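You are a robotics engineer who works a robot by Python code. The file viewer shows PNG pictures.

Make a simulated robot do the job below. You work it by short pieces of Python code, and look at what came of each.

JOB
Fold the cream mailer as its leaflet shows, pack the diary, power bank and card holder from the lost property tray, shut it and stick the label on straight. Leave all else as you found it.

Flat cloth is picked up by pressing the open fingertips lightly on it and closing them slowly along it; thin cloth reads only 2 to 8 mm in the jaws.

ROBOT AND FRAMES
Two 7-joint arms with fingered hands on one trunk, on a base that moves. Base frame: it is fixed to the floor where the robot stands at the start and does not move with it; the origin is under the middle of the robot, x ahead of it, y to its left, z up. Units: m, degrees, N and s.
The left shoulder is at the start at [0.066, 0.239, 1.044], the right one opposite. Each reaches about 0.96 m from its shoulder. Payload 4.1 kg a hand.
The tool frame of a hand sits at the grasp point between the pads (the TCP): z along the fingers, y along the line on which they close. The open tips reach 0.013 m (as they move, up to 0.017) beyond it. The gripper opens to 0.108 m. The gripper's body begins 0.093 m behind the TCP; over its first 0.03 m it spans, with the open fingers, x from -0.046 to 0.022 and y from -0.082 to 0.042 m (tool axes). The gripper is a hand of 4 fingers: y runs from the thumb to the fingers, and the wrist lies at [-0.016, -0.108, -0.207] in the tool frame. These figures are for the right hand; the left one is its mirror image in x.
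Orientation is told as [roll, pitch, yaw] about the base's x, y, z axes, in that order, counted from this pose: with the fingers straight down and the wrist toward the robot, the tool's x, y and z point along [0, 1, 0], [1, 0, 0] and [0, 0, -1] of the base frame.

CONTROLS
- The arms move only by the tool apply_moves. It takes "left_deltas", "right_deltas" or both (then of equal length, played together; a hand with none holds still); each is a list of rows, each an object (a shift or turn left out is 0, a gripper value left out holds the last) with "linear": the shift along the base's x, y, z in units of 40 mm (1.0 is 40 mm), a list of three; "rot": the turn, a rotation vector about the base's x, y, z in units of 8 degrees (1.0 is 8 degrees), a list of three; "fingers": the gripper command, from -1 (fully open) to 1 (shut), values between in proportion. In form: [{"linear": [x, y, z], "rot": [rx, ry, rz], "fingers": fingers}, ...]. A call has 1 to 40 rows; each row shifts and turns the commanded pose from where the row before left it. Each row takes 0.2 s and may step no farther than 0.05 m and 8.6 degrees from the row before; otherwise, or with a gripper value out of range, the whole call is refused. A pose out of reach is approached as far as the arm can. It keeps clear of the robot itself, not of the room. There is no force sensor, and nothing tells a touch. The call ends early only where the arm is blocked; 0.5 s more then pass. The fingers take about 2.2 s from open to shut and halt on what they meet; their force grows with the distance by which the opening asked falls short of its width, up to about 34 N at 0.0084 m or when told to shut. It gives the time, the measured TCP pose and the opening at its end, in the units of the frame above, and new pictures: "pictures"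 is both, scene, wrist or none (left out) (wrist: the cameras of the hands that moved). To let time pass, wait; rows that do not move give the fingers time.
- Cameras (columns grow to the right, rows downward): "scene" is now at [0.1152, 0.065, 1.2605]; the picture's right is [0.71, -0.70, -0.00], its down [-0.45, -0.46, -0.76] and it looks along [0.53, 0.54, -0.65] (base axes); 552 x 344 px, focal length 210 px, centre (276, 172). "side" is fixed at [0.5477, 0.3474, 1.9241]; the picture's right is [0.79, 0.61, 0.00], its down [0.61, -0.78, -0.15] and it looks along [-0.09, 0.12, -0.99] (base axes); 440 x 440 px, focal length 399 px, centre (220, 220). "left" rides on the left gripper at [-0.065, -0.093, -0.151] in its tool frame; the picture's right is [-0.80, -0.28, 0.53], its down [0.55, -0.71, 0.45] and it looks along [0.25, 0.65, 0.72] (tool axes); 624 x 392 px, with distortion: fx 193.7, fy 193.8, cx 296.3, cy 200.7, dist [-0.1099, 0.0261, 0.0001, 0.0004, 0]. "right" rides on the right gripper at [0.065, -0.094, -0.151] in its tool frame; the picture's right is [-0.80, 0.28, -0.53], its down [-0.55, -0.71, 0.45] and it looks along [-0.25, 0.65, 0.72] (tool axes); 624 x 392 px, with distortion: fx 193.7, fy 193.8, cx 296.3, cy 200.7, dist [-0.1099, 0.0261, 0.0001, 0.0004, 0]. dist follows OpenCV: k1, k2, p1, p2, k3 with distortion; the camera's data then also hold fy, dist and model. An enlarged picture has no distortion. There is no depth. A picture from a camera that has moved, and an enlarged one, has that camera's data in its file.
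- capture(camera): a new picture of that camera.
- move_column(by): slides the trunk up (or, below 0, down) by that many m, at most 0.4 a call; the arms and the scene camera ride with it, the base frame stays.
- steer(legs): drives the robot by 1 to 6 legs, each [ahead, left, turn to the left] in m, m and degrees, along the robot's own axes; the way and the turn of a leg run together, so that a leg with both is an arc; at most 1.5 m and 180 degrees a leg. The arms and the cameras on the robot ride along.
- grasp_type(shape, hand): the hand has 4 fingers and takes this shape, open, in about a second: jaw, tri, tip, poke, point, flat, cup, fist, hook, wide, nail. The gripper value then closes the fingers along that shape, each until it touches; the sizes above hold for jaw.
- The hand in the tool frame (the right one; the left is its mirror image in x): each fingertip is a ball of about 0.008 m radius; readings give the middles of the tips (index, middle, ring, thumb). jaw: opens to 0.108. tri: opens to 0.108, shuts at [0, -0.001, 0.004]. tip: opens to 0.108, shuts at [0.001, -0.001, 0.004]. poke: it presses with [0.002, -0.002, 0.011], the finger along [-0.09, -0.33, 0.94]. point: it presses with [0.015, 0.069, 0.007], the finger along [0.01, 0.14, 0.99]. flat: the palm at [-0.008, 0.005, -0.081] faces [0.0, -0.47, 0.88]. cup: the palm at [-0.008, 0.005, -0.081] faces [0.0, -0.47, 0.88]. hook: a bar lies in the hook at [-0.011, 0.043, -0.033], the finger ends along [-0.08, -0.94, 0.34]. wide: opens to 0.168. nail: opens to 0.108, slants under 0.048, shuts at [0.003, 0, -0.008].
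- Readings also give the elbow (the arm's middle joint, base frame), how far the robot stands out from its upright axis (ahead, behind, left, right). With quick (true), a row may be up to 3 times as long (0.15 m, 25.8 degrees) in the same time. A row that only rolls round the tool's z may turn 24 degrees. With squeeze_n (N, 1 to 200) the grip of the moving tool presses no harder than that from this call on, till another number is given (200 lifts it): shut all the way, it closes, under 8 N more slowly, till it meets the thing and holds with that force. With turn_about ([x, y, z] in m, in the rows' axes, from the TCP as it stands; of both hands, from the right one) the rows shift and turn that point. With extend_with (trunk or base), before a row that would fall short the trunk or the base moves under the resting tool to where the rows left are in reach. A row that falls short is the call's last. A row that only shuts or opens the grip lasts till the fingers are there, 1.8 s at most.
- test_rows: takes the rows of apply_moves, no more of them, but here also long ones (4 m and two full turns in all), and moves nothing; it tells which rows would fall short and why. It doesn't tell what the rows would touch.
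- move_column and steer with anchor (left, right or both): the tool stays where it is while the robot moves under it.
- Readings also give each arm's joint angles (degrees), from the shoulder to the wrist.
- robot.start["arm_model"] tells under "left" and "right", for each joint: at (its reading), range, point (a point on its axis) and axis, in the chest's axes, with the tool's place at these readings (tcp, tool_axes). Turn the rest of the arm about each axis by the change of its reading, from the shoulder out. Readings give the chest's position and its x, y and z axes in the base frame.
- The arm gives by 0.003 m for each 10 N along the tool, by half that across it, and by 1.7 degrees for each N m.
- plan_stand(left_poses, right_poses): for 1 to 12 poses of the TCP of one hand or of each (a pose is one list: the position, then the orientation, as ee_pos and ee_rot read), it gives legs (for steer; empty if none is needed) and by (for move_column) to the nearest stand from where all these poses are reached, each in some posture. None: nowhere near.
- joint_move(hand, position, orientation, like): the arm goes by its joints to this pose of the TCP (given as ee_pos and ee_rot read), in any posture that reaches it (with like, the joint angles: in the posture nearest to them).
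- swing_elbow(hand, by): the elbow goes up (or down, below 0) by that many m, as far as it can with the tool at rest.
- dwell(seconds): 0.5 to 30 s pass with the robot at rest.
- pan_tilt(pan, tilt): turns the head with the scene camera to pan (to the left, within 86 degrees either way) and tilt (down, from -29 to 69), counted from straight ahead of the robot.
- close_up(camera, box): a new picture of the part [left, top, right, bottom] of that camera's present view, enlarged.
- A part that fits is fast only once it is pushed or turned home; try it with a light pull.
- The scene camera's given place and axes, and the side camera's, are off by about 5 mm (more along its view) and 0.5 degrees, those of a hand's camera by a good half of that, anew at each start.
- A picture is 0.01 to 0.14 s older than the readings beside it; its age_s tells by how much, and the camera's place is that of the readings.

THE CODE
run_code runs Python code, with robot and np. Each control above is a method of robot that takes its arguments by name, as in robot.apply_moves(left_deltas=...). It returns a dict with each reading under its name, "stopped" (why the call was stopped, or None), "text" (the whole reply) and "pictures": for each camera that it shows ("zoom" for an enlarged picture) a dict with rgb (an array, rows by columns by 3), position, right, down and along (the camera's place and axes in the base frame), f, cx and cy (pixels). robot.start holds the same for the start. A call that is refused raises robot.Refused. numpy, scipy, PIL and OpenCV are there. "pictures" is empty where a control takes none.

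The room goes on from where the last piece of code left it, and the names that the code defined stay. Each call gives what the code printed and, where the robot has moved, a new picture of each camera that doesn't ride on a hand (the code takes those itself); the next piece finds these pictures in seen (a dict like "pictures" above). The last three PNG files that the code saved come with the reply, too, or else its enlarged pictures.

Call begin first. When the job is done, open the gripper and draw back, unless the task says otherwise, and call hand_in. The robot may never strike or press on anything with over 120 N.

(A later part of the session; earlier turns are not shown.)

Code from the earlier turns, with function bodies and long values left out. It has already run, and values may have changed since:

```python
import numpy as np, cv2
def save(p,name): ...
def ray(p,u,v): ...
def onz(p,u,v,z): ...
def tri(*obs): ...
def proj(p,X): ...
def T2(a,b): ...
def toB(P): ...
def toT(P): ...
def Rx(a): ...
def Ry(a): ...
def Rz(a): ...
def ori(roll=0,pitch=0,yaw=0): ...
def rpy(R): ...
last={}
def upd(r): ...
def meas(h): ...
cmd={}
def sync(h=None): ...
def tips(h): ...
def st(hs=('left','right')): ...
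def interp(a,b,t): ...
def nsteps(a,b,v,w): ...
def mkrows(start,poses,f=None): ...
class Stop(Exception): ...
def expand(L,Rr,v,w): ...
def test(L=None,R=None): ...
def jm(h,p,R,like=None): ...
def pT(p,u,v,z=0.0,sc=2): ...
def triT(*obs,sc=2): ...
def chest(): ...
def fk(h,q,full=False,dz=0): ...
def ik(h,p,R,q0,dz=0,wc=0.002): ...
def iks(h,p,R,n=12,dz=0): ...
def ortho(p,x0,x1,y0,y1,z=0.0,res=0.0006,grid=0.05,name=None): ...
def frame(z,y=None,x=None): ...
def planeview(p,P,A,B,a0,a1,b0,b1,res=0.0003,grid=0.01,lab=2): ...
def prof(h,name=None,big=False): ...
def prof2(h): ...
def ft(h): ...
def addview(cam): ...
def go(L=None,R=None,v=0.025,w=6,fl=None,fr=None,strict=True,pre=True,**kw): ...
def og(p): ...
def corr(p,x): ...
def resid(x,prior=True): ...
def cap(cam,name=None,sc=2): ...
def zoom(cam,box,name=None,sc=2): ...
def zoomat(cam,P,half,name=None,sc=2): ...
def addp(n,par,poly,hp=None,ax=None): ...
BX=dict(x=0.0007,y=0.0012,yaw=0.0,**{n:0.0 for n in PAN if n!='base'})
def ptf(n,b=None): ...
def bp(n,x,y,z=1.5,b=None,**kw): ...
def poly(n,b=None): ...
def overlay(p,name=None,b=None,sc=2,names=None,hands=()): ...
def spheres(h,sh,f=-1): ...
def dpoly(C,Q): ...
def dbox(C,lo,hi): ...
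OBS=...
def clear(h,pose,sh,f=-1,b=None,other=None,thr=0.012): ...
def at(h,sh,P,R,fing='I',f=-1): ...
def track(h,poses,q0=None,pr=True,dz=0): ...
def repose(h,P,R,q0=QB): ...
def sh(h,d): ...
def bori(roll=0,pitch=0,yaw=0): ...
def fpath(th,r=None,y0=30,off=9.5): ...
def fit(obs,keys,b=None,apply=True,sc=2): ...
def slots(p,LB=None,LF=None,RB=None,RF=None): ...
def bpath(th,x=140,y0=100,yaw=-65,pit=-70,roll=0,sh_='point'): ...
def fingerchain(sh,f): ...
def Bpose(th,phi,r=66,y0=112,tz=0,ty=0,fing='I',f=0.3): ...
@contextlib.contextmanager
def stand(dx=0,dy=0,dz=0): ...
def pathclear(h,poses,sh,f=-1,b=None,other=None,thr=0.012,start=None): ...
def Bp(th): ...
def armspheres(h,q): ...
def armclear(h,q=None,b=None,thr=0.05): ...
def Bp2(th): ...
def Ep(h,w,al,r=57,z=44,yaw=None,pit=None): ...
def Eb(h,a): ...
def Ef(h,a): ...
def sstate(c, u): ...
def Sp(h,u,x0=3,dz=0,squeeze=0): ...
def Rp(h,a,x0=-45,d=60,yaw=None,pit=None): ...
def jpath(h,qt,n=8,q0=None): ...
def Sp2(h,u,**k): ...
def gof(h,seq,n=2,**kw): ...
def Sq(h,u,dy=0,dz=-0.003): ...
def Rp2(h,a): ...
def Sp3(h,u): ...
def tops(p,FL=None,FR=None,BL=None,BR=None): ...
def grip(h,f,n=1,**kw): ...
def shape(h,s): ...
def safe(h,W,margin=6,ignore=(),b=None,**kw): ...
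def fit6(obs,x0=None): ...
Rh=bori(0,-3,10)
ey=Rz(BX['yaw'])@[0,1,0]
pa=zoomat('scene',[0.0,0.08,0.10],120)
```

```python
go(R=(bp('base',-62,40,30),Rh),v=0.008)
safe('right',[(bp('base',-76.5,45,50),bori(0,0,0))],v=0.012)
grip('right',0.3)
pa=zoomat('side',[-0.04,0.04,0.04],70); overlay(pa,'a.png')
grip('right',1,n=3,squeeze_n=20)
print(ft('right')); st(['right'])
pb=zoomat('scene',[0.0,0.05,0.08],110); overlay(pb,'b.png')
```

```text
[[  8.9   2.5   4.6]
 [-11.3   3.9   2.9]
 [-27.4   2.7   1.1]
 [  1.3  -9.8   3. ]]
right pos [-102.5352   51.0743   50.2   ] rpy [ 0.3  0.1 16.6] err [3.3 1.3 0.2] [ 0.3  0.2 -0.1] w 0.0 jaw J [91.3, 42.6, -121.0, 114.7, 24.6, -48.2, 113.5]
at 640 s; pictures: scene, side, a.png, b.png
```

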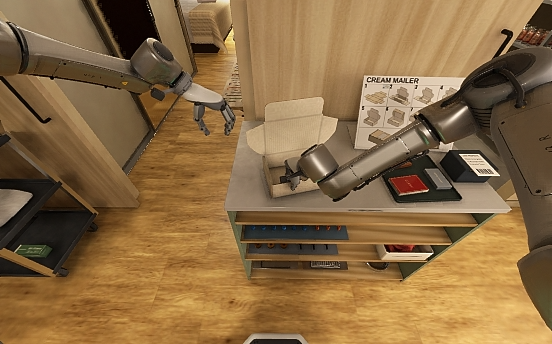

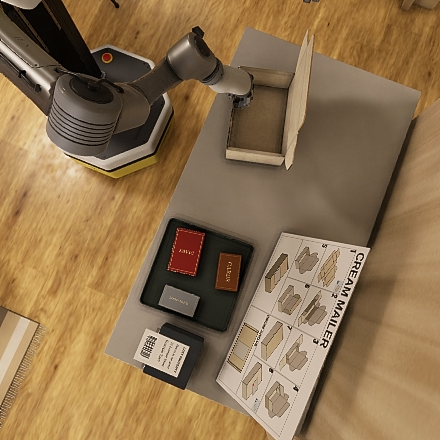

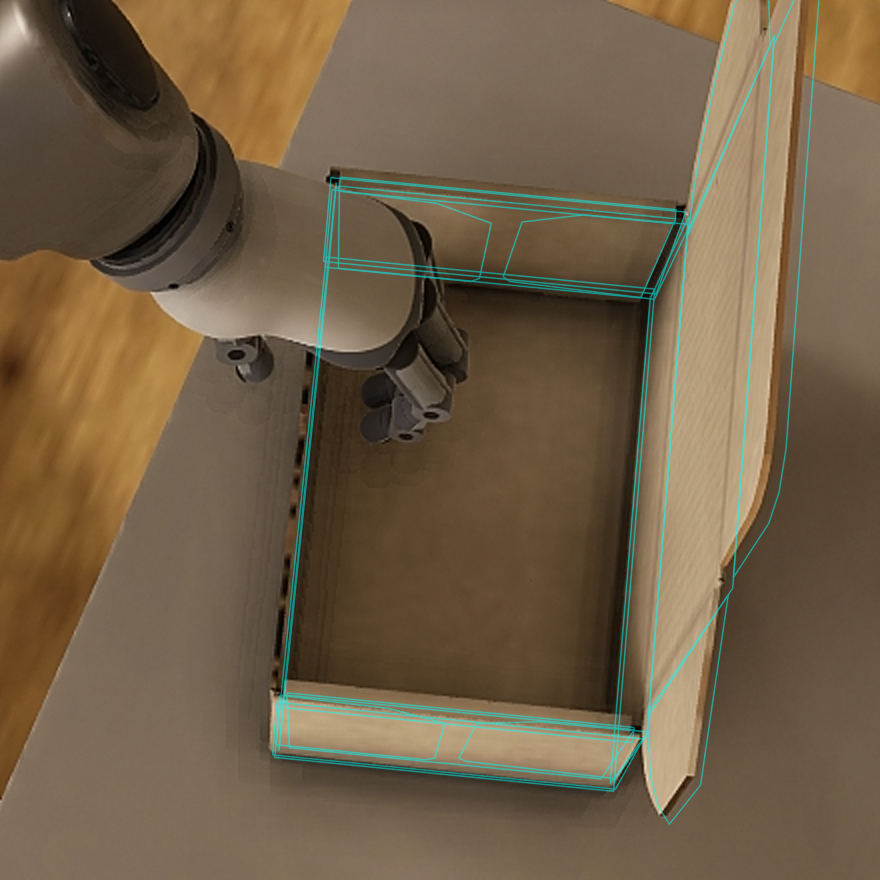

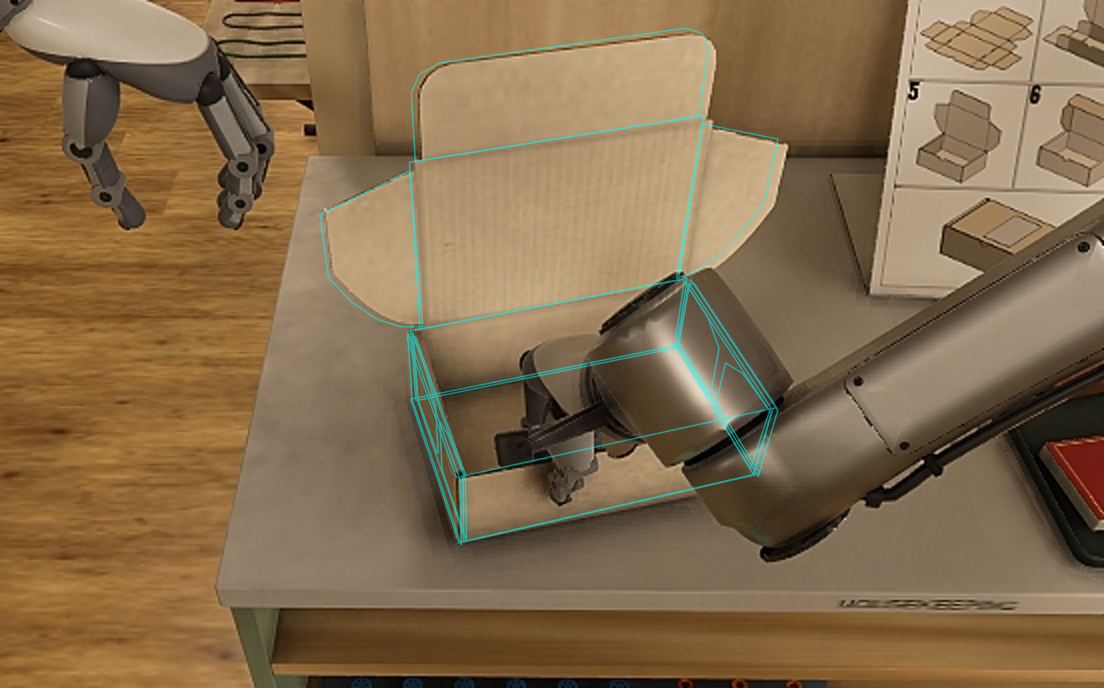

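```python
BX['lid']=4
b2=dict(BX,x=-0.010,y=0.02,yaw=0)
go(R=(bp('base',-76.5,45,50,b=b2),ori(0,0,0)),v=0.006,w=2)
BX.update(b2)
grip('right',0.2,n=2)
print(ft('right'))
safe('right',[(bp('base',-76.5,45,125),ori(0,0,0))],v=0.015,margin=3)
safe('right',[(np.array([-0.16,-0.15,0.17]),ori(0,0,10))])
p1=zoomat('scene',[0.0,0.02,0.10],110); overlay(p1,'a.png')
p3=zoomat('side',[0.0,0.02,0.06],75); overlay(p3,'b.png')
st()
```

```text
[[  9.   29.6   3.5]
 [ -9.9  29.9   4. ]
 [-26.9  30.    0.4]
 [ -3.2 -29.9   2.8]]
left pos [-33.6575 293.2946 225.    ] rpy [ -0.3   0.8 -78.2] err [-0.7  0.4 -0. ] [ 0.7  0.5 -0.2] w 0.0452 jaw J [105.4, 57.8, -127.6, 78.5, -10.6, 45.9, 95.5]
right pos [-159.2303 -149.0667  168.9   ] rpy [ 0.3 -0.2  9.9] err [ 0.8  0.9 -1.1] [ 0.3 -0.1 -0.1] w 0.043 jaw J [101.7, 80.5, -125.3, 136.9, 31.2, -45.2, 96.2]
at 649 s; pictures: scene, side, a.png, b.png
```

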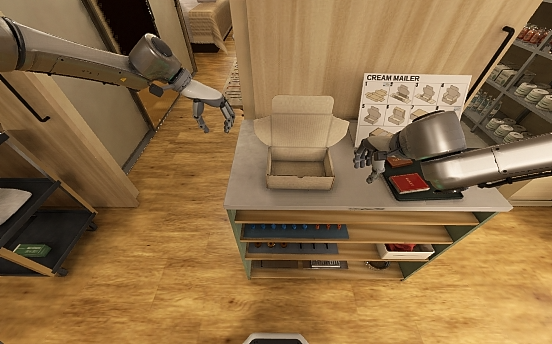

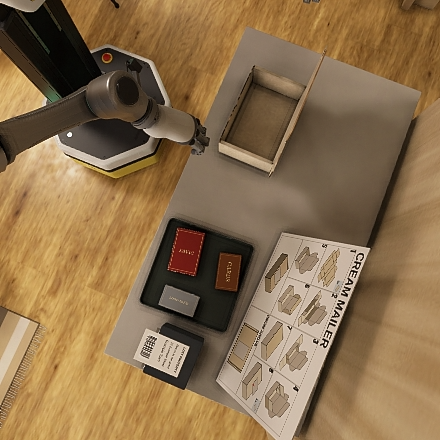

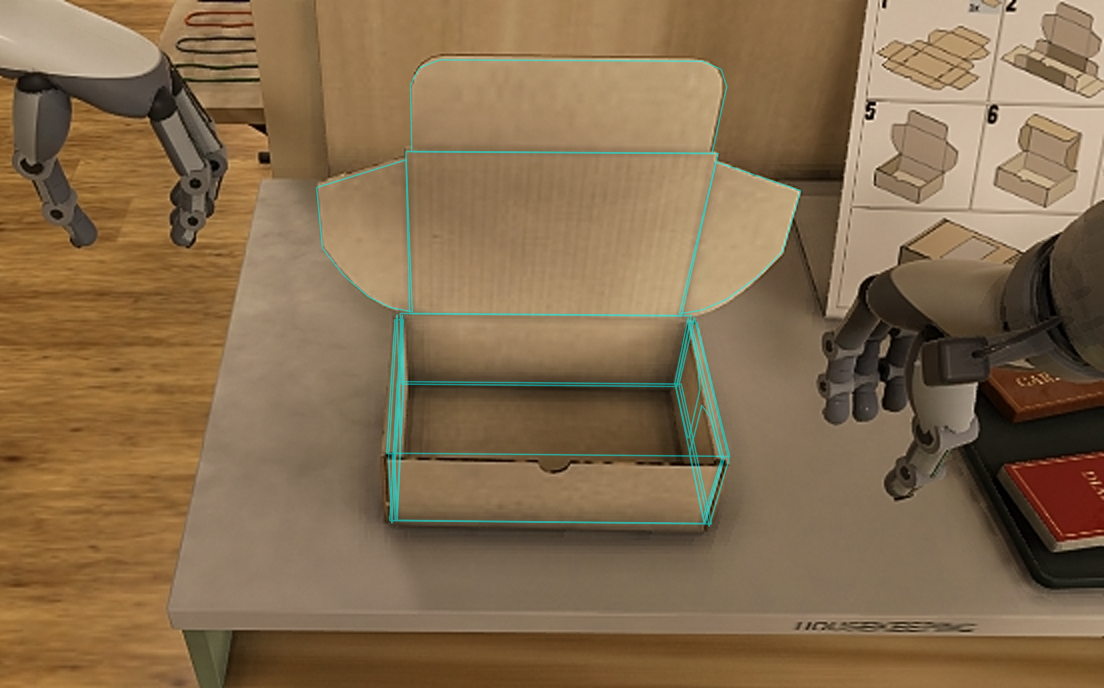

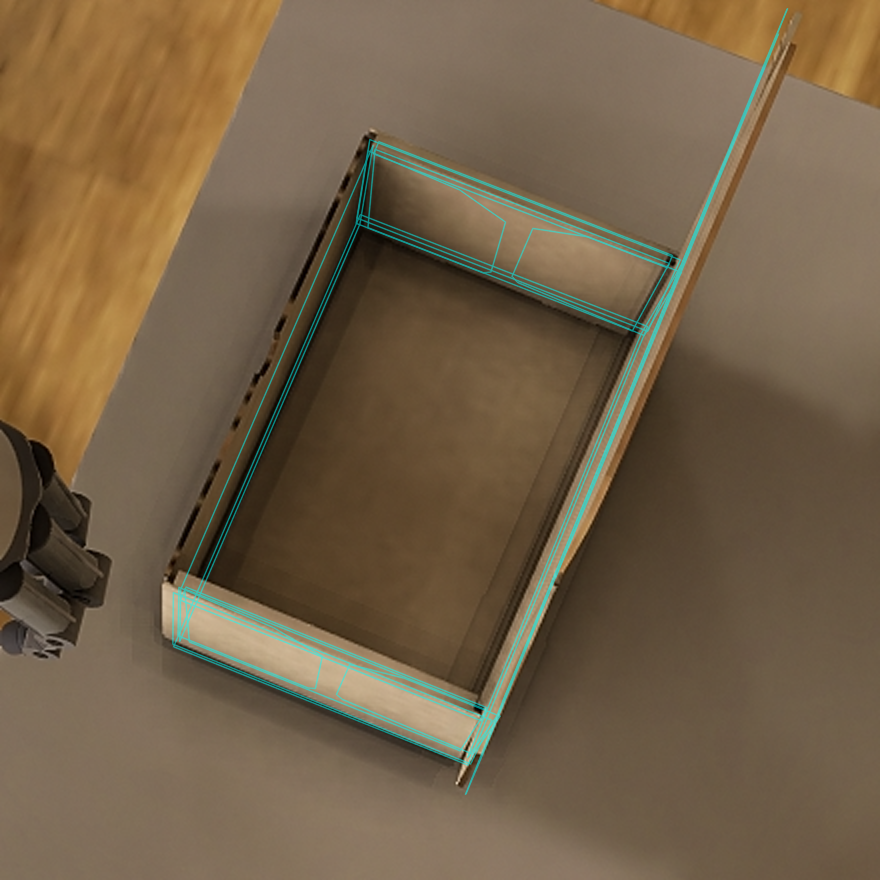

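```python
print(OBS); print({k:last[k] for k in last if 'elbow' in k or 'base' in k or 'chest' in k or 'stand' in k})
fit(tops(p1,(384,456),(724,461),(397,313),(693,317))+tops(p3,(369,133),(167,580),(677,256),(478,706)),['x','y','yaw'])
p3=zoomat('side',[-0.02,-0.45,0.02],75,'b.png')
```

```text
@contextlib.contextmanager
{'table': ((-0.161, -0.708, -0.85), (0.37, 0.288, 0)), 'wall': ((0.375, -0.9, -1), (1, 0.24, 2)), 'tray': ((-0.145, -0.56, 0), (0.115, -0.3, 0.03)), 'disp': ((-0.085, -0.71, 0), (0.07, -0.57, 0.09))}
{'left_elbow': [-0.062, 1.1747, 1.4019], 'right_elbow': [0.0976, 0.2083, 1.3905], 'stands out': [0.74, 0.289, 0.513, 0.624], 'chest position': [-0.3169, 0.6508, 1.2492], 'chest axes': [[0.9633, 0.2686, -0.0044], [-0.2686, 0.9633, 0.0002], [0.0043, 0.0009, 1.0]]}
{'x': -0.0133, 'y': 0.0226, 'yaw': -0.8834} res [-4.3  0.8  3.3  3.1 -4.9  2.2  2.8  3.6  2.2 -6.5 -3.2  3.9  2.6 -4.9  2.3 10.2]
at 649 s; pictures: b.png
```

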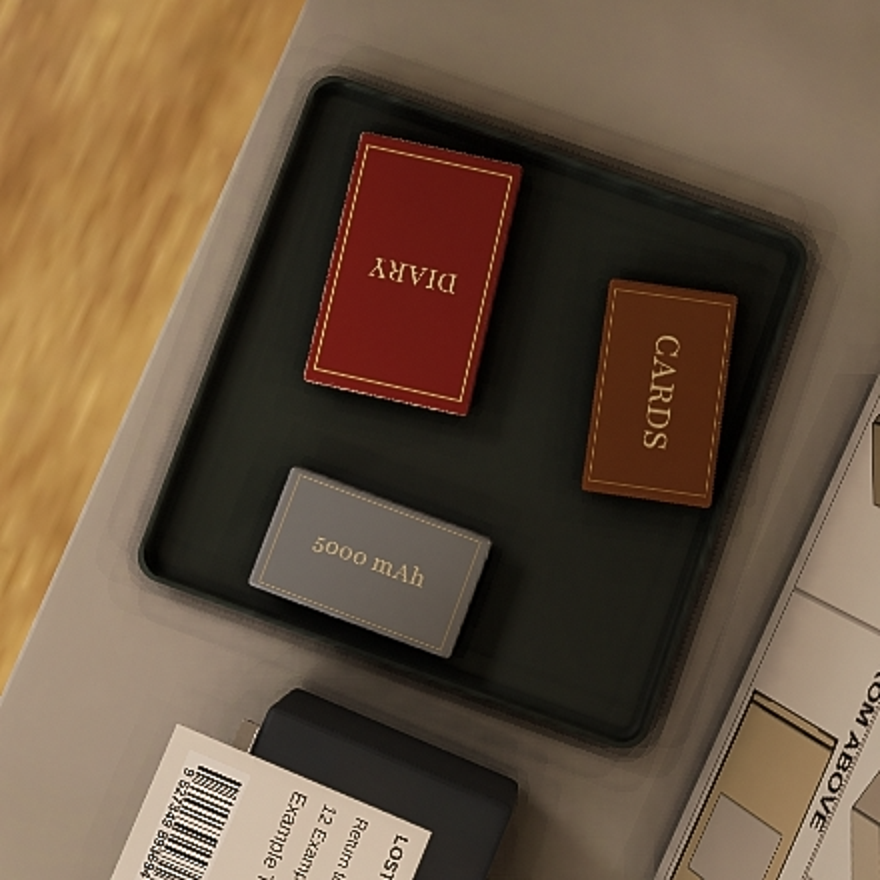

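```python
ps=p3
safe('left',[(np.array([-0.17,0.40,0.22]),ori(0,0,-70))])
safe('right',[(np.array([-0.12,-0.13,0.24]),ori(0,0,45))])
r=upd(robot.steer(legs=[[0,-0.25,0]])); print(r['stopped']); sync(); st()
print(toT(np.array(last['chest position'])), last['chest axes'])
p1=zoomat('scene',[-0.02,-0.45,0.02],90,'a.png')
```

```text
None
left pos [-167.1436  143.2891  219.1   ] rpy [ -0.4   0.9 -70.8] err [0. 0. 0.] [0. 0. 0.] w 0.0452 jaw J [105.1, 85.5, -125.1, 103.6, -32.2, 40.0, 108.0]
right pos [-118.1245 -384.8147  239.1   ] rpy [-0.  -0.2 44.5] err [0. 0. 0.] [0. 0. 0.] w 0.043 jaw J [113.3, 79.4, -121.5, 125.9, 84.0, -25.0, 26.5]
[-0.7095 -0.1524  0.3996] [[0.9648, 0.263, -0.0037], [-0.263, 0.9648, -0.0005], [0.0035, 0.0014, 1.0]]
at 656 s; pictures: scene, side, a.png
```

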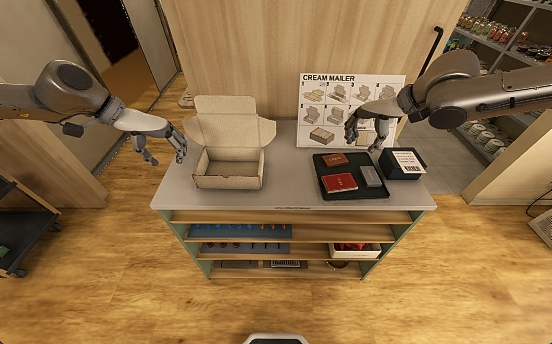

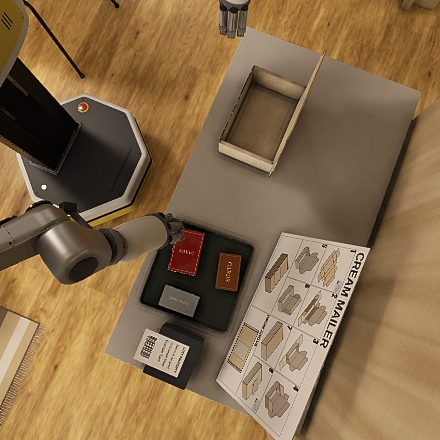

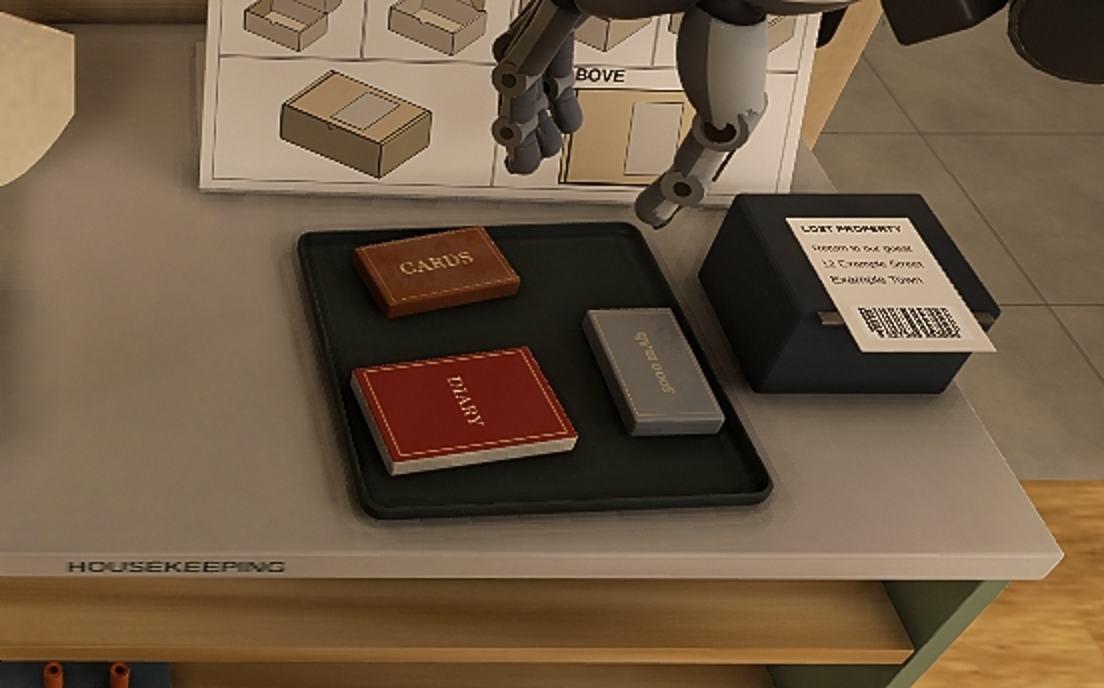

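```python
IT={}
D={'diary':([(361,132),(522,165),(467,415),(305,380)],[(390,462),(352,369),(528,347),(578,436)]),
 'card':([(610,279),(738,295),(711,507),(582,489)],[(386,303),(353,247),(484,227),(519,279)]),
 'bank':([(292,466),(491,539),(449,658),(248,585)],[(632,422),(584,309),(670,308),(724,420)])}
for k,(a,b) in D.items():
    Q=[]
    for u,v in zip(a,b):
        x,e=triT((ps,*u),(p1,*v)); Q.append(x); print(k,(x*1000).round(1),e)
    Q=np.array(Q); c=Q.mean(0); ex=(Q[1]-Q[0]+Q[2]-Q[3])/2; ey_=(Q[0]-Q[3]+Q[1]-Q[2])/2
    IT[k]=dict(c=c,dx=np.linalg.norm(ex),dy=np.linalg.norm(ey_),yaw=(np.degrees(np.arctan2(ex[1],ex[0]))+np.degrees(np.arctan2(-ey_[0],ey_[1])))/2)
    print(IT[k])
# heights from scene: bottom edge of front faces
def hgt(p,top,uv):
    zs=np.linspace(-0.02,0.1,241); e=[np.linalg.norm((proj(p,toB([top[0],top[1],z]))[0]+.5)*2-.5-uv) for z in zs]; return zs[np.argmin(e)],min(e)
for k,a,b,bt in (('diary',(361,132),(390,462),(392,475)),('card',(610,279),(386,303),(387,318)),('bank',(292,466),(632,422),(630,436))):
    x,e=triT((ps,*a),(p1,*b)); print(k,x[2],hgt(p1,x,bt))
for a,b in (((318,80),(370,507)),((803,240),(301,235)),((143,575),(768,494))): print('tray',triT((ps,*a),(p1,*b)))
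pb=zoomat('scene',[0.0,0.02,0.10],100); overlay(pb,'a.png')
pc=cap('right','c.png')
```

```text
diary [-109.7 -335.5   16.3] [1.2 1.2]
diary [ -36.5 -322.4   17.2] [0.1 0.1]
diary [ -15.8 -435.9   16.3] [0.5 0.5]
diary [ -88.6 -449.    16.3] [0. 0.]
{'c': array([-0.0626, -0.3857,  0.0165]), 'dx': np.float64(0.0741480863801175), 'dy': np.float64(0.11540364576289536), 'yaw': np.float64(10.330713763323791)}
card [  20.6 -353.6   18.1] [1.4 1.4]
card [  76.2 -339.    17.2] [0.4 0.4]
card [ 100.1 -432.    15.5] [1.1 1.1]
card [  44.8 -445.    17.6] [0.8 0.8]
{'c': array([ 0.0604, -0.3924,  0.0171]), 'dx': np.float64(0.057107041985876246), 'dy': np.float64(0.09528793875880977), 'yaw': np.float64(14.29090735842128)}
bank [ -78.1 -485.1   16.6] [1.1 1.1]
bank [  16.1 -480.5   18.3] [0.9 0.9]
bank [  18.7 -535.9   17.5] [0.2 0.2]
bank [ -75.4 -540.6   16. ] [0.6 0.6]
{'c': array([-0.0297, -0.5105,  0.0171]), 'dx': np.float64(0.09427589053679915), 'dy': np.float64(0.0555501575080484), 'yaw': np.float64(2.7693935649842834)}
diary 0.01634835670817003 (np.float64(0.005500000000000001), np.float64(3.277991273960086))
card 0.018061254039057895 (np.float64(0.005500000000000001), np.float64(2.355017865398405))
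bank 0.01655084078547797 (np.float64(0.005000000000000001), np.float64(2.3737398509865786))
tray (array([-0.1382, -0.3206,  0.011 ]), array([1.3, 1.3]))
tray (array([ 0.0938, -0.3052,  0.0126]), array([0.6, 0.6]))
tray (array([-0.1216, -0.5555,  0.0039]), array([1.1, 1.1]))
at 656 s; pictures: a.png, c.png
```

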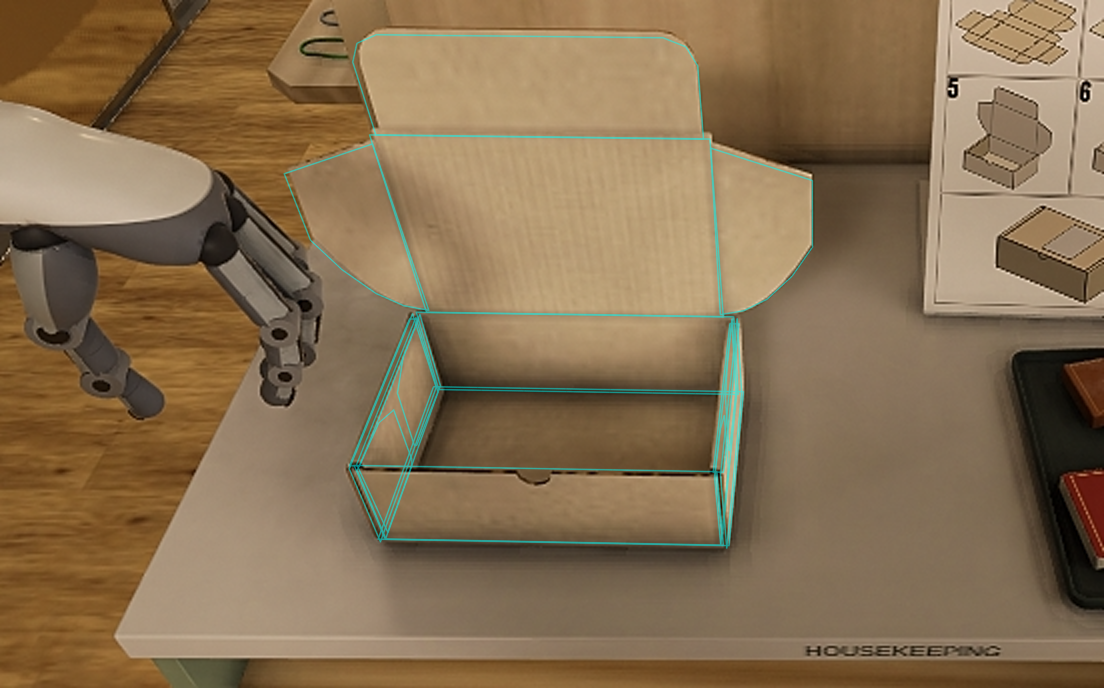

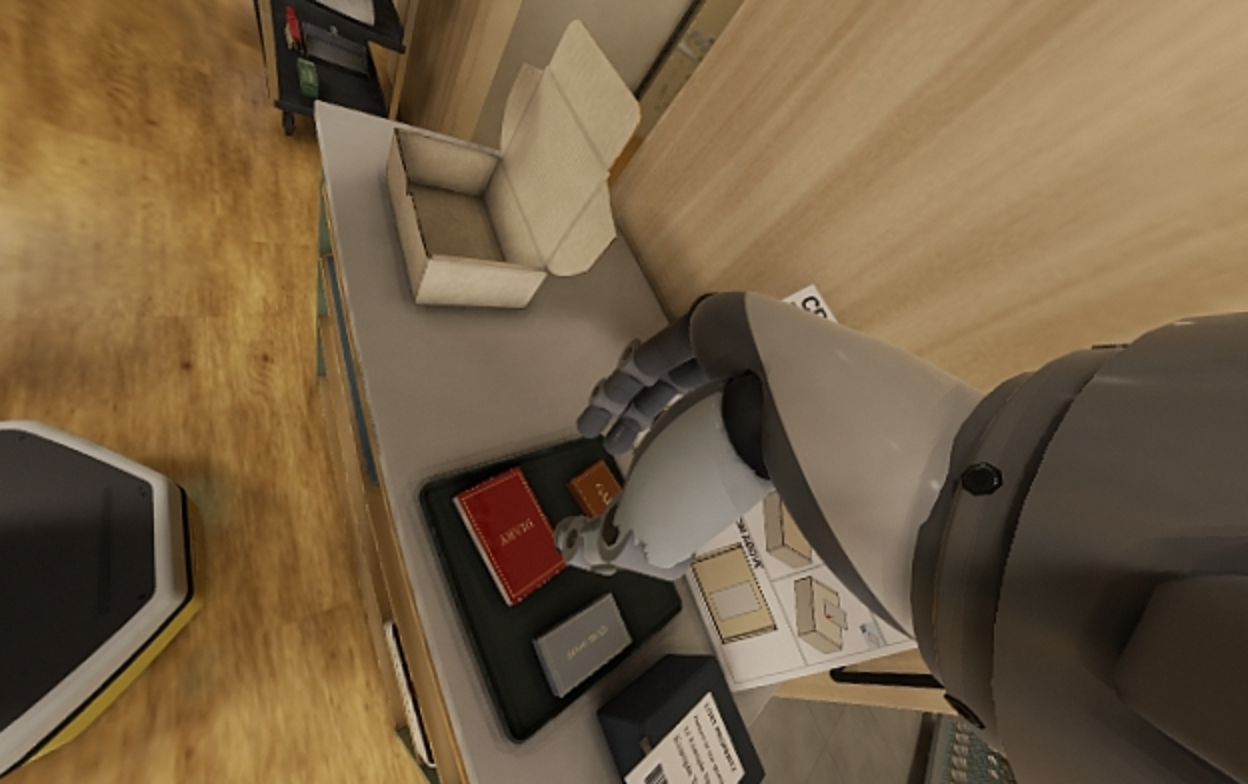

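```python
BX['lid']=3.5
shape('right','tri'); grip('right',-0.68,n=2,squeeze_n=200)
print(ft('right'), last['right_width']); print({k:np.round(v) .tolist() for k,v in fingerchain('tri',-0.68).items()})
d=IT['diary']; Rd=ori(0,-1,d['yaw'])
Pd=np.array([*d['c'][:2],0])+Rz(d['yaw'])@[0,0.013,0]
W=[(Pd+[0,0,0.10],Rd),(Pd+[0,0,0.017],Rd),(Pd+[0,0,0.14],Rd),(bp('base',-14,-120,140),bori(0,-1,60)),(bp('base',-14,0,140),bori(0,-1,70))]
test(R=W+[(bp('base',-14,0,100),bori(0,-1,90)),(bp('base',-14,0,16),bori(0,-1,90))])
for yw in (90,85,80):
  for x in (-14,-20):
    print(yw,x,pathclear('right',[(bp('base',x,0,16),bori(0,-1,yw))],'tri',-0.6,thr=0.03,start=(bp('base',x,0,120),bori(0,-1,yw))))
pc=cap('right','c.png'); p1=zoomat('scene',cmd['right'][0]+[0,0,0.05],70,'a.png')
```

```text
[[  8.7  52.8   3.5]
 [ -8.8  53.2   3.9]
 [-26.6  -7.8 -60.7]
 [ -6.1 -52.7   2.3]] 0.0883
{'I': [[9.0, 33.0, -83.0], [9.0, 48.0, -40.0], [9.0, 52.0, -13.0], [9.0, 53.0, 4.0]], 'M': [[-10.0, 33.0, -85.0], [-10.0, 65.0, -41.0], [-10.0, 62.0, -12.0], [-10.0, 53.0, 4.0]], 'R': [[-27, 33, -85], [-27, 26, -36], [-27, -1, -43], [-27, -7, -60]], 'T': [[-2.0, -32.0, -105.0], [-4.0, -45.0, -54.0], [-5.0, -50.0, -19.0], [-6.0, -53.0, 2.0]]}
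every row is in reach
right fingertips at the last pose, as now bent (base frame): [[0.343, 0.803, 0.863], [0.36, 0.808, 0.863], [0.393, 0.753, 0.926], [0.383, 0.704, 0.863]]
90 -14 {'tuck': ('wrist', 18, 0), 'lid': ('wrist', 18, 0), 'dR': ('wrist', 19, 0), 'base': ('I3', 2, 0), 'table': ('I3', 5, 0)}
90 -20 {'tuck': ('wrist', 24, 0), 'base': ('I3', 2, 0), 'lid': ('wrist', 24, 0), 'table': ('I3', 5, 0), 'dR': ('wrist', 25, 0)}
85 -14 {'tuck': ('wrist', 28, 0), 'base': ('I3', 2, 0), 'table': ('I3', 5, 0), 'lid': ('wrist', 28, 0), 'dR': ('wrist', 28, 0)}
85 -20 {'base': ('I3', 2, 0), 'table': ('I3', 5, 0)}
80 -14 {'base': ('I3', 2, 0), 'table': ('I3', 5, 0)}
80 -20 {'base': ('I3', 2, 0), 'table': ('I3', 5, 0)}
at 658 s; pictures: scene, side, c.png, a.png
```

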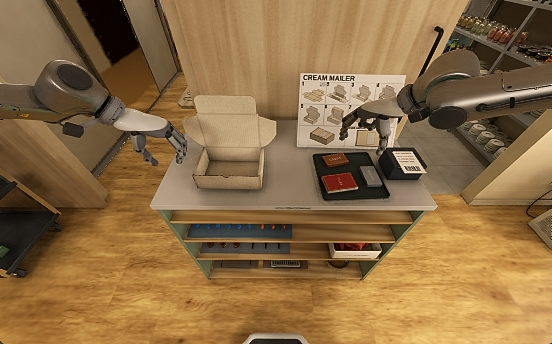

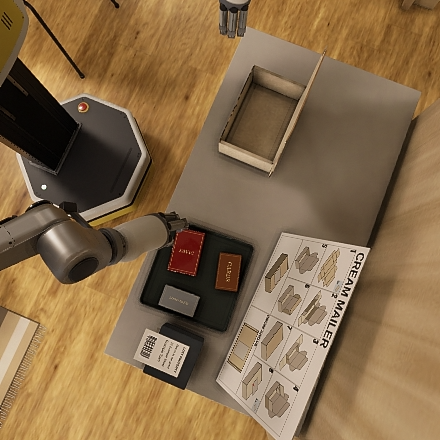

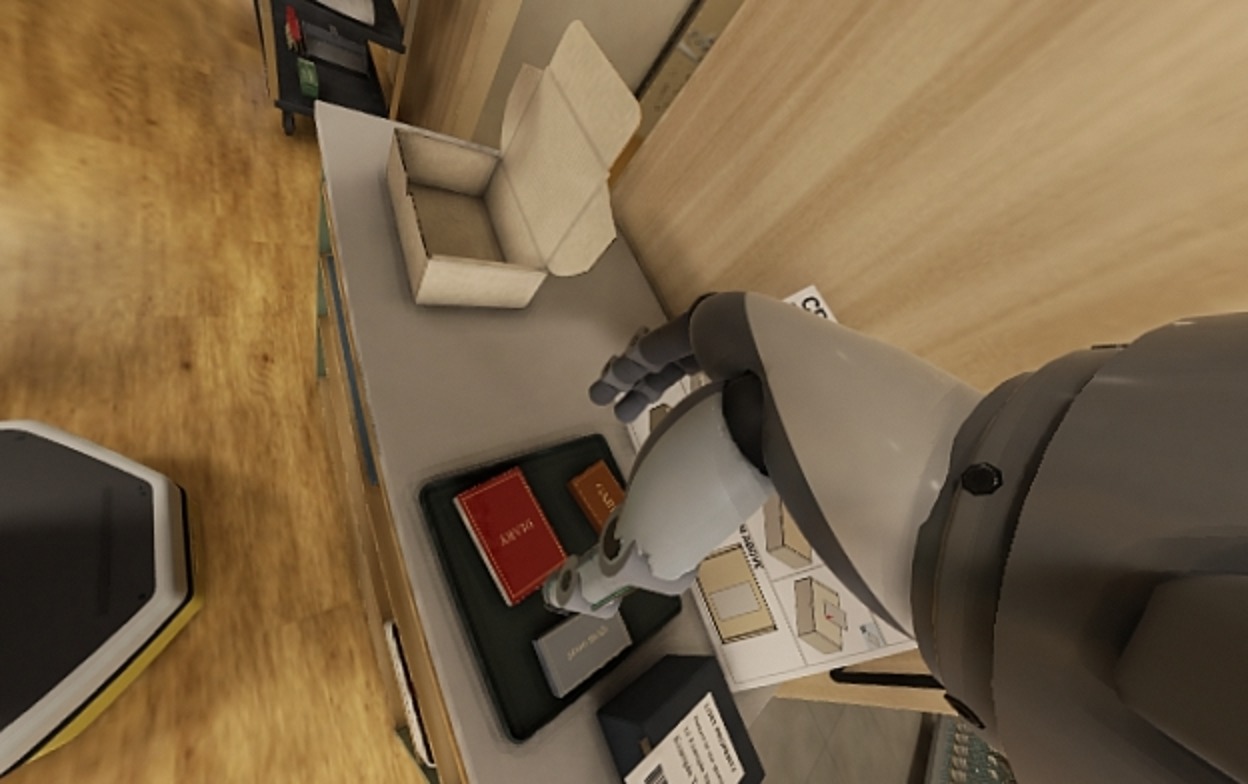

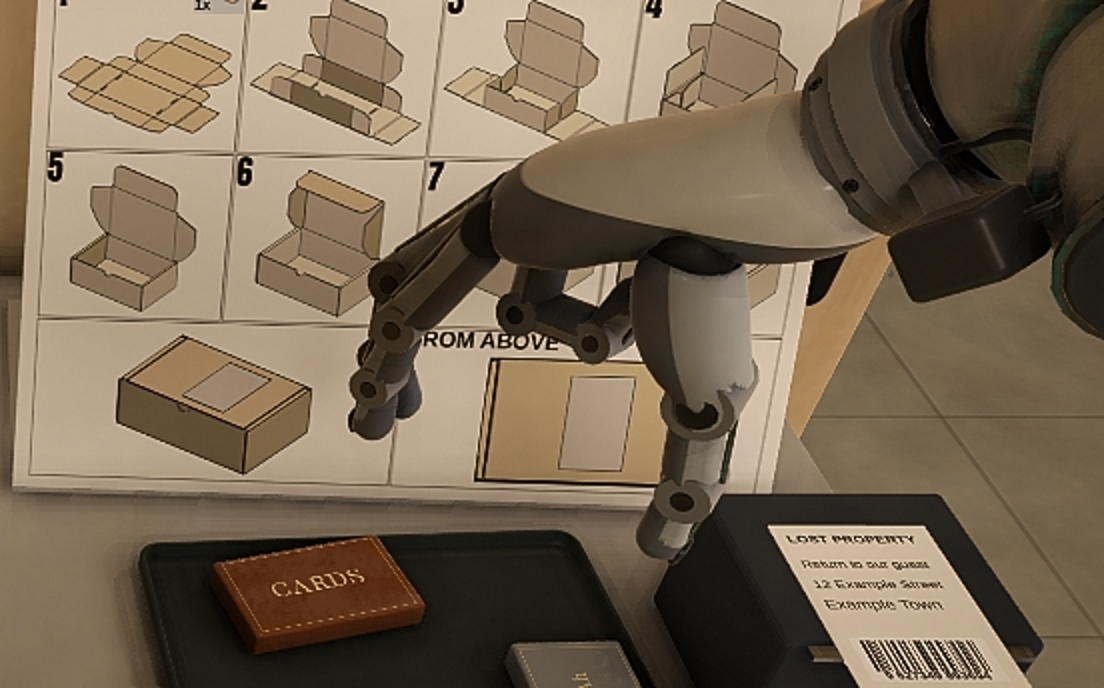

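```python
def settle(h,P,v=0.004):
    e=meas(h)[0]-np.array(P[0]); e[2]=0
    if np.linalg.norm(e)>0.0012: go(**{'L' if h=='left' else 'R':(cmd[h][0]-e,cmd[h][1])},v=v)
def shift(h,d,v=0.004): return go(**{'L' if h=='left' else 'R':(cmd[h][0]+np.array(d)/1000,cmd[h][1])},v=v)
def touchdown(h,zmin,step=1.5,thr=1.0):
    e0=(meas(h)[0][2]-cmd[h][0][2])*1000
    while cmd[h][0][2]*1000>zmin:
        shift(h,[0,0,-step]); e=(meas(h)[0][2]-cmd[h][0][2])*1000
        print('cmd %.1f meas %.1f'%(cmd[h][0][2]*1000,meas(h)[0][2]*1000))
        if e-e0>thr: return True
    return False
OBS['tray']=((-0.145,-0.56,0),(0.115,-0.3,0.017))
Pd=np.array([*d['c'][:2],0])+Rz(d['yaw'])@[0,0.008,0]
safe('right',[(Pd+[0,0,0.10],Rd),(Pd+[0,0,0.040],Rd)])
settle('right',(Pd,Rd))
p3=zoomat('side',Pd+[0,0,0.02],50,'b.png'); st(['right'])
shift('right',[0,0,-19])
touchdown('right',13)
st(['right'])
p1=zoomat('scene',Pd+[0,0,0.03],50,'a.png'); pc=cap('right','c.png')
```

```text
right pos [ -63.3964 -378.1412   40.    ] rpy [-0.3 -1.1 10.5] err [ 0.7 -0.3  0. ] [-0.3 -0.2  0.2] w 0.0895 tri J [75.2, 63.6, -107.0, 112.5, 24.7, -42.8, 93.3]
cmd 19.5 meas 20.0
right pos [ -63.9757 -377.9849   20.    ] rpy [-0.3 -1.1 10.5] err [ 0.1 -0.2  0.5] [-0.3 -0.2  0.2] w 0.0895 tri J [72.5, 62.4, -106.3, 110.6, 22.4, -42.5, 94.1]
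at 663 s; pictures: scene, side, b.png, a.png, c.png
```

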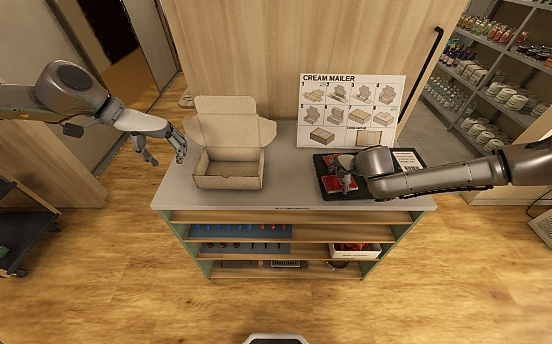

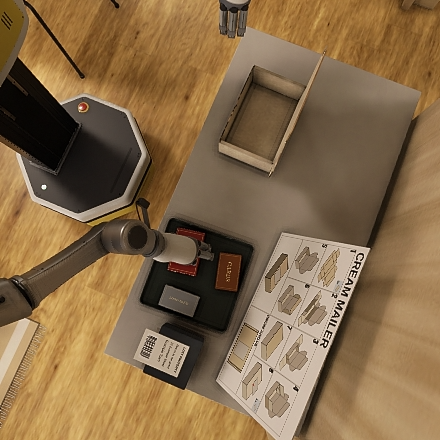

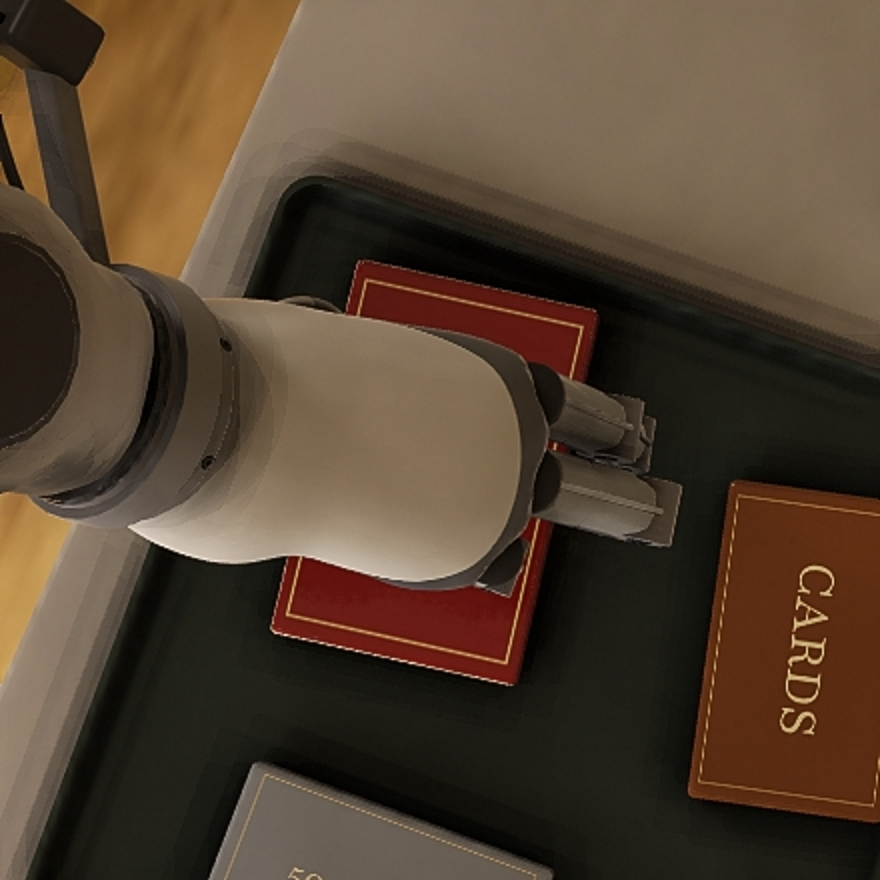

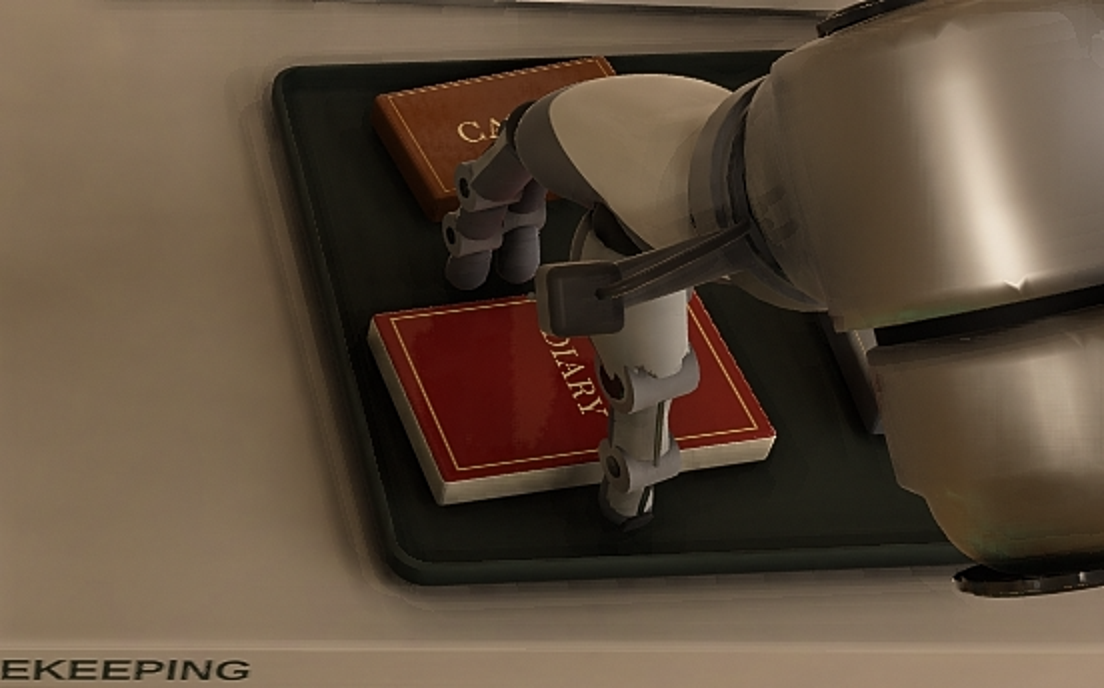

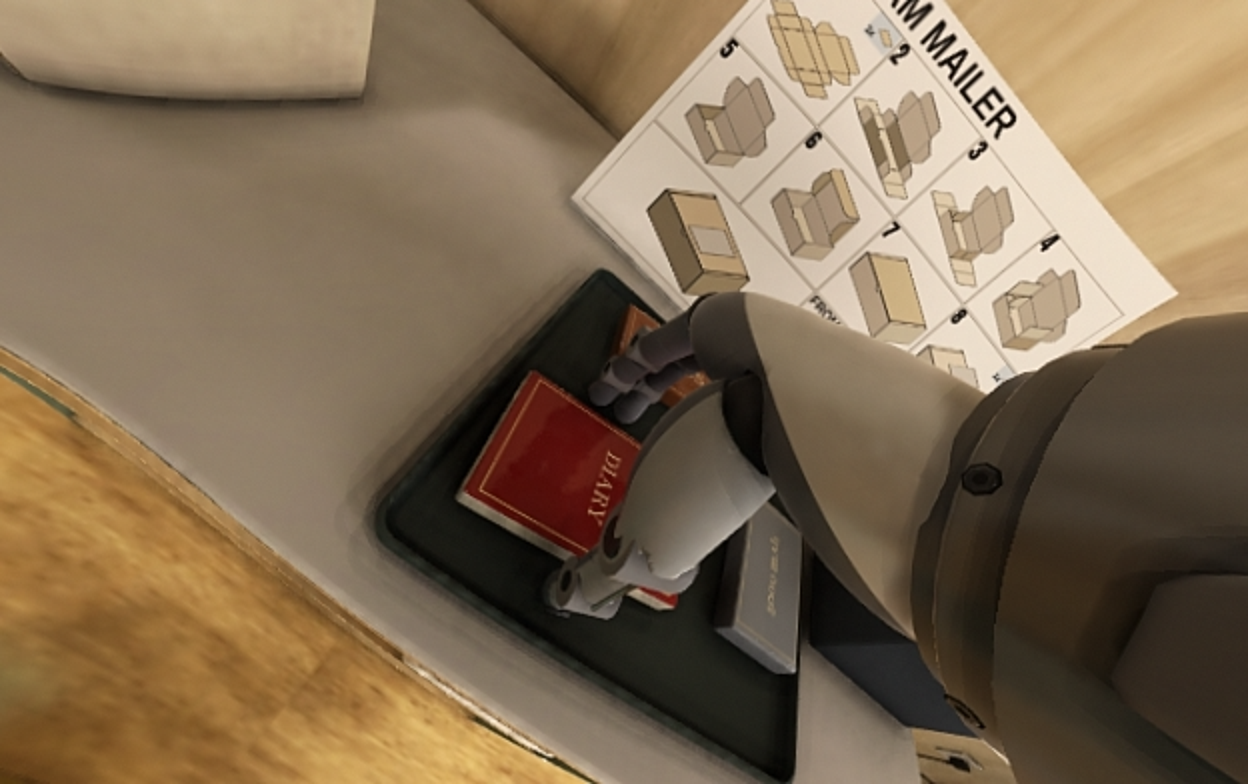

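```python
def touchdown(h,zmin,step=1.5,thr=1.6):
    while cmd[h][0][2]*1000>zmin:
        shift(h,[0,0,-step]); e=(meas(h)[0][2]-cmd[h][0][2])*1000
        print('cmd %.1f meas %.1f'%(cmd[h][0][2]*1000,meas(h)[0][2]*1000))
        if e>thr: return True
    return False
touchdown('right',12); st(['right']); print(ft('right'))
```

```text
cmd 18.0 meas 18.0
cmd 16.5 meas 17.3
cmd 15.0 meas 16.2
cmd 13.5 meas 16.0
right pos [ -63.3075 -378.5795   16.    ] rpy [-0.4 -1.  10.4] err [ 0.8 -0.7  2.5] [-0.4 -0.1  0.1] w 0.0894 tri J [71.9, 62.1, -106.1, 109.8, 22.0, -42.2, 94.0]
[[  8.7  52.8   3.5]
 [-10.2  52.8   3.9]
 [-26.6  -7.8 -60.7]
 [ -6.1 -52.7   2.3]]
at 665 s; pictures: scene, side
```

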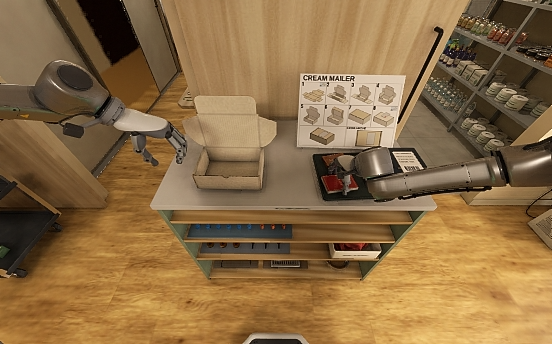

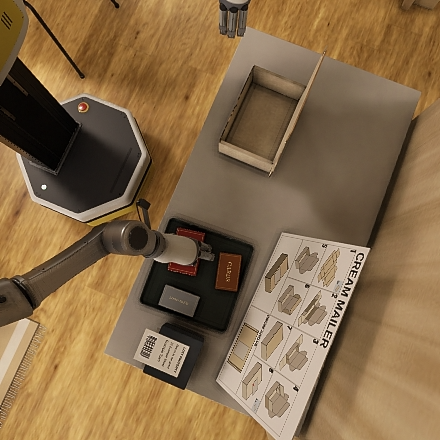

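```python
shift('right',[0,0,2.8])
grip('right',1,n=3,squeeze_n=16)
print(ft('right')); st(['right'])
shift('right',[0,0,25],v=0.005)
print(ft('right')); st(['right'])
p1=zoomat('scene',Pd+[0,0,0.03],50,'a.png'); pc=cap('right','c.png')
```

```text
[[  9.3  42.6   4.3]
 [ -9.8  42.9   4.1]
 [-26.6  -7.8 -60.7]
 [ -4.4 -46.1   1.7]]
right pos [ -65.1833 -379.0055   16.    ] rpy [-0.3 -1.  10.4] err [-1.1 -1.2 -0.3] [-0.3 -0.1  0.1] w 0.0705 tri J [72.4, 62.0, -106.9, 109.9, 21.8, -42.0, 94.7]
[[ 10.2  41.7   3.7]
 [ -8.9  41.5   3.8]
 [-27.4  -5.1 -71.6]
 [ -5.4 -43.1   2.6]]
right pos [ -63.4745 -378.4308   41.5   ] rpy [-0.3 -1.1 10.4] err [ 0.6 -0.6  0.2] [-0.3 -0.2  0.1] w 0.0677 tri J [75.0, 63.7, -106.7, 112.3, 24.8, -42.8, 93.0]
at 668 s; pictures: scene, side, a.png, c.png
```

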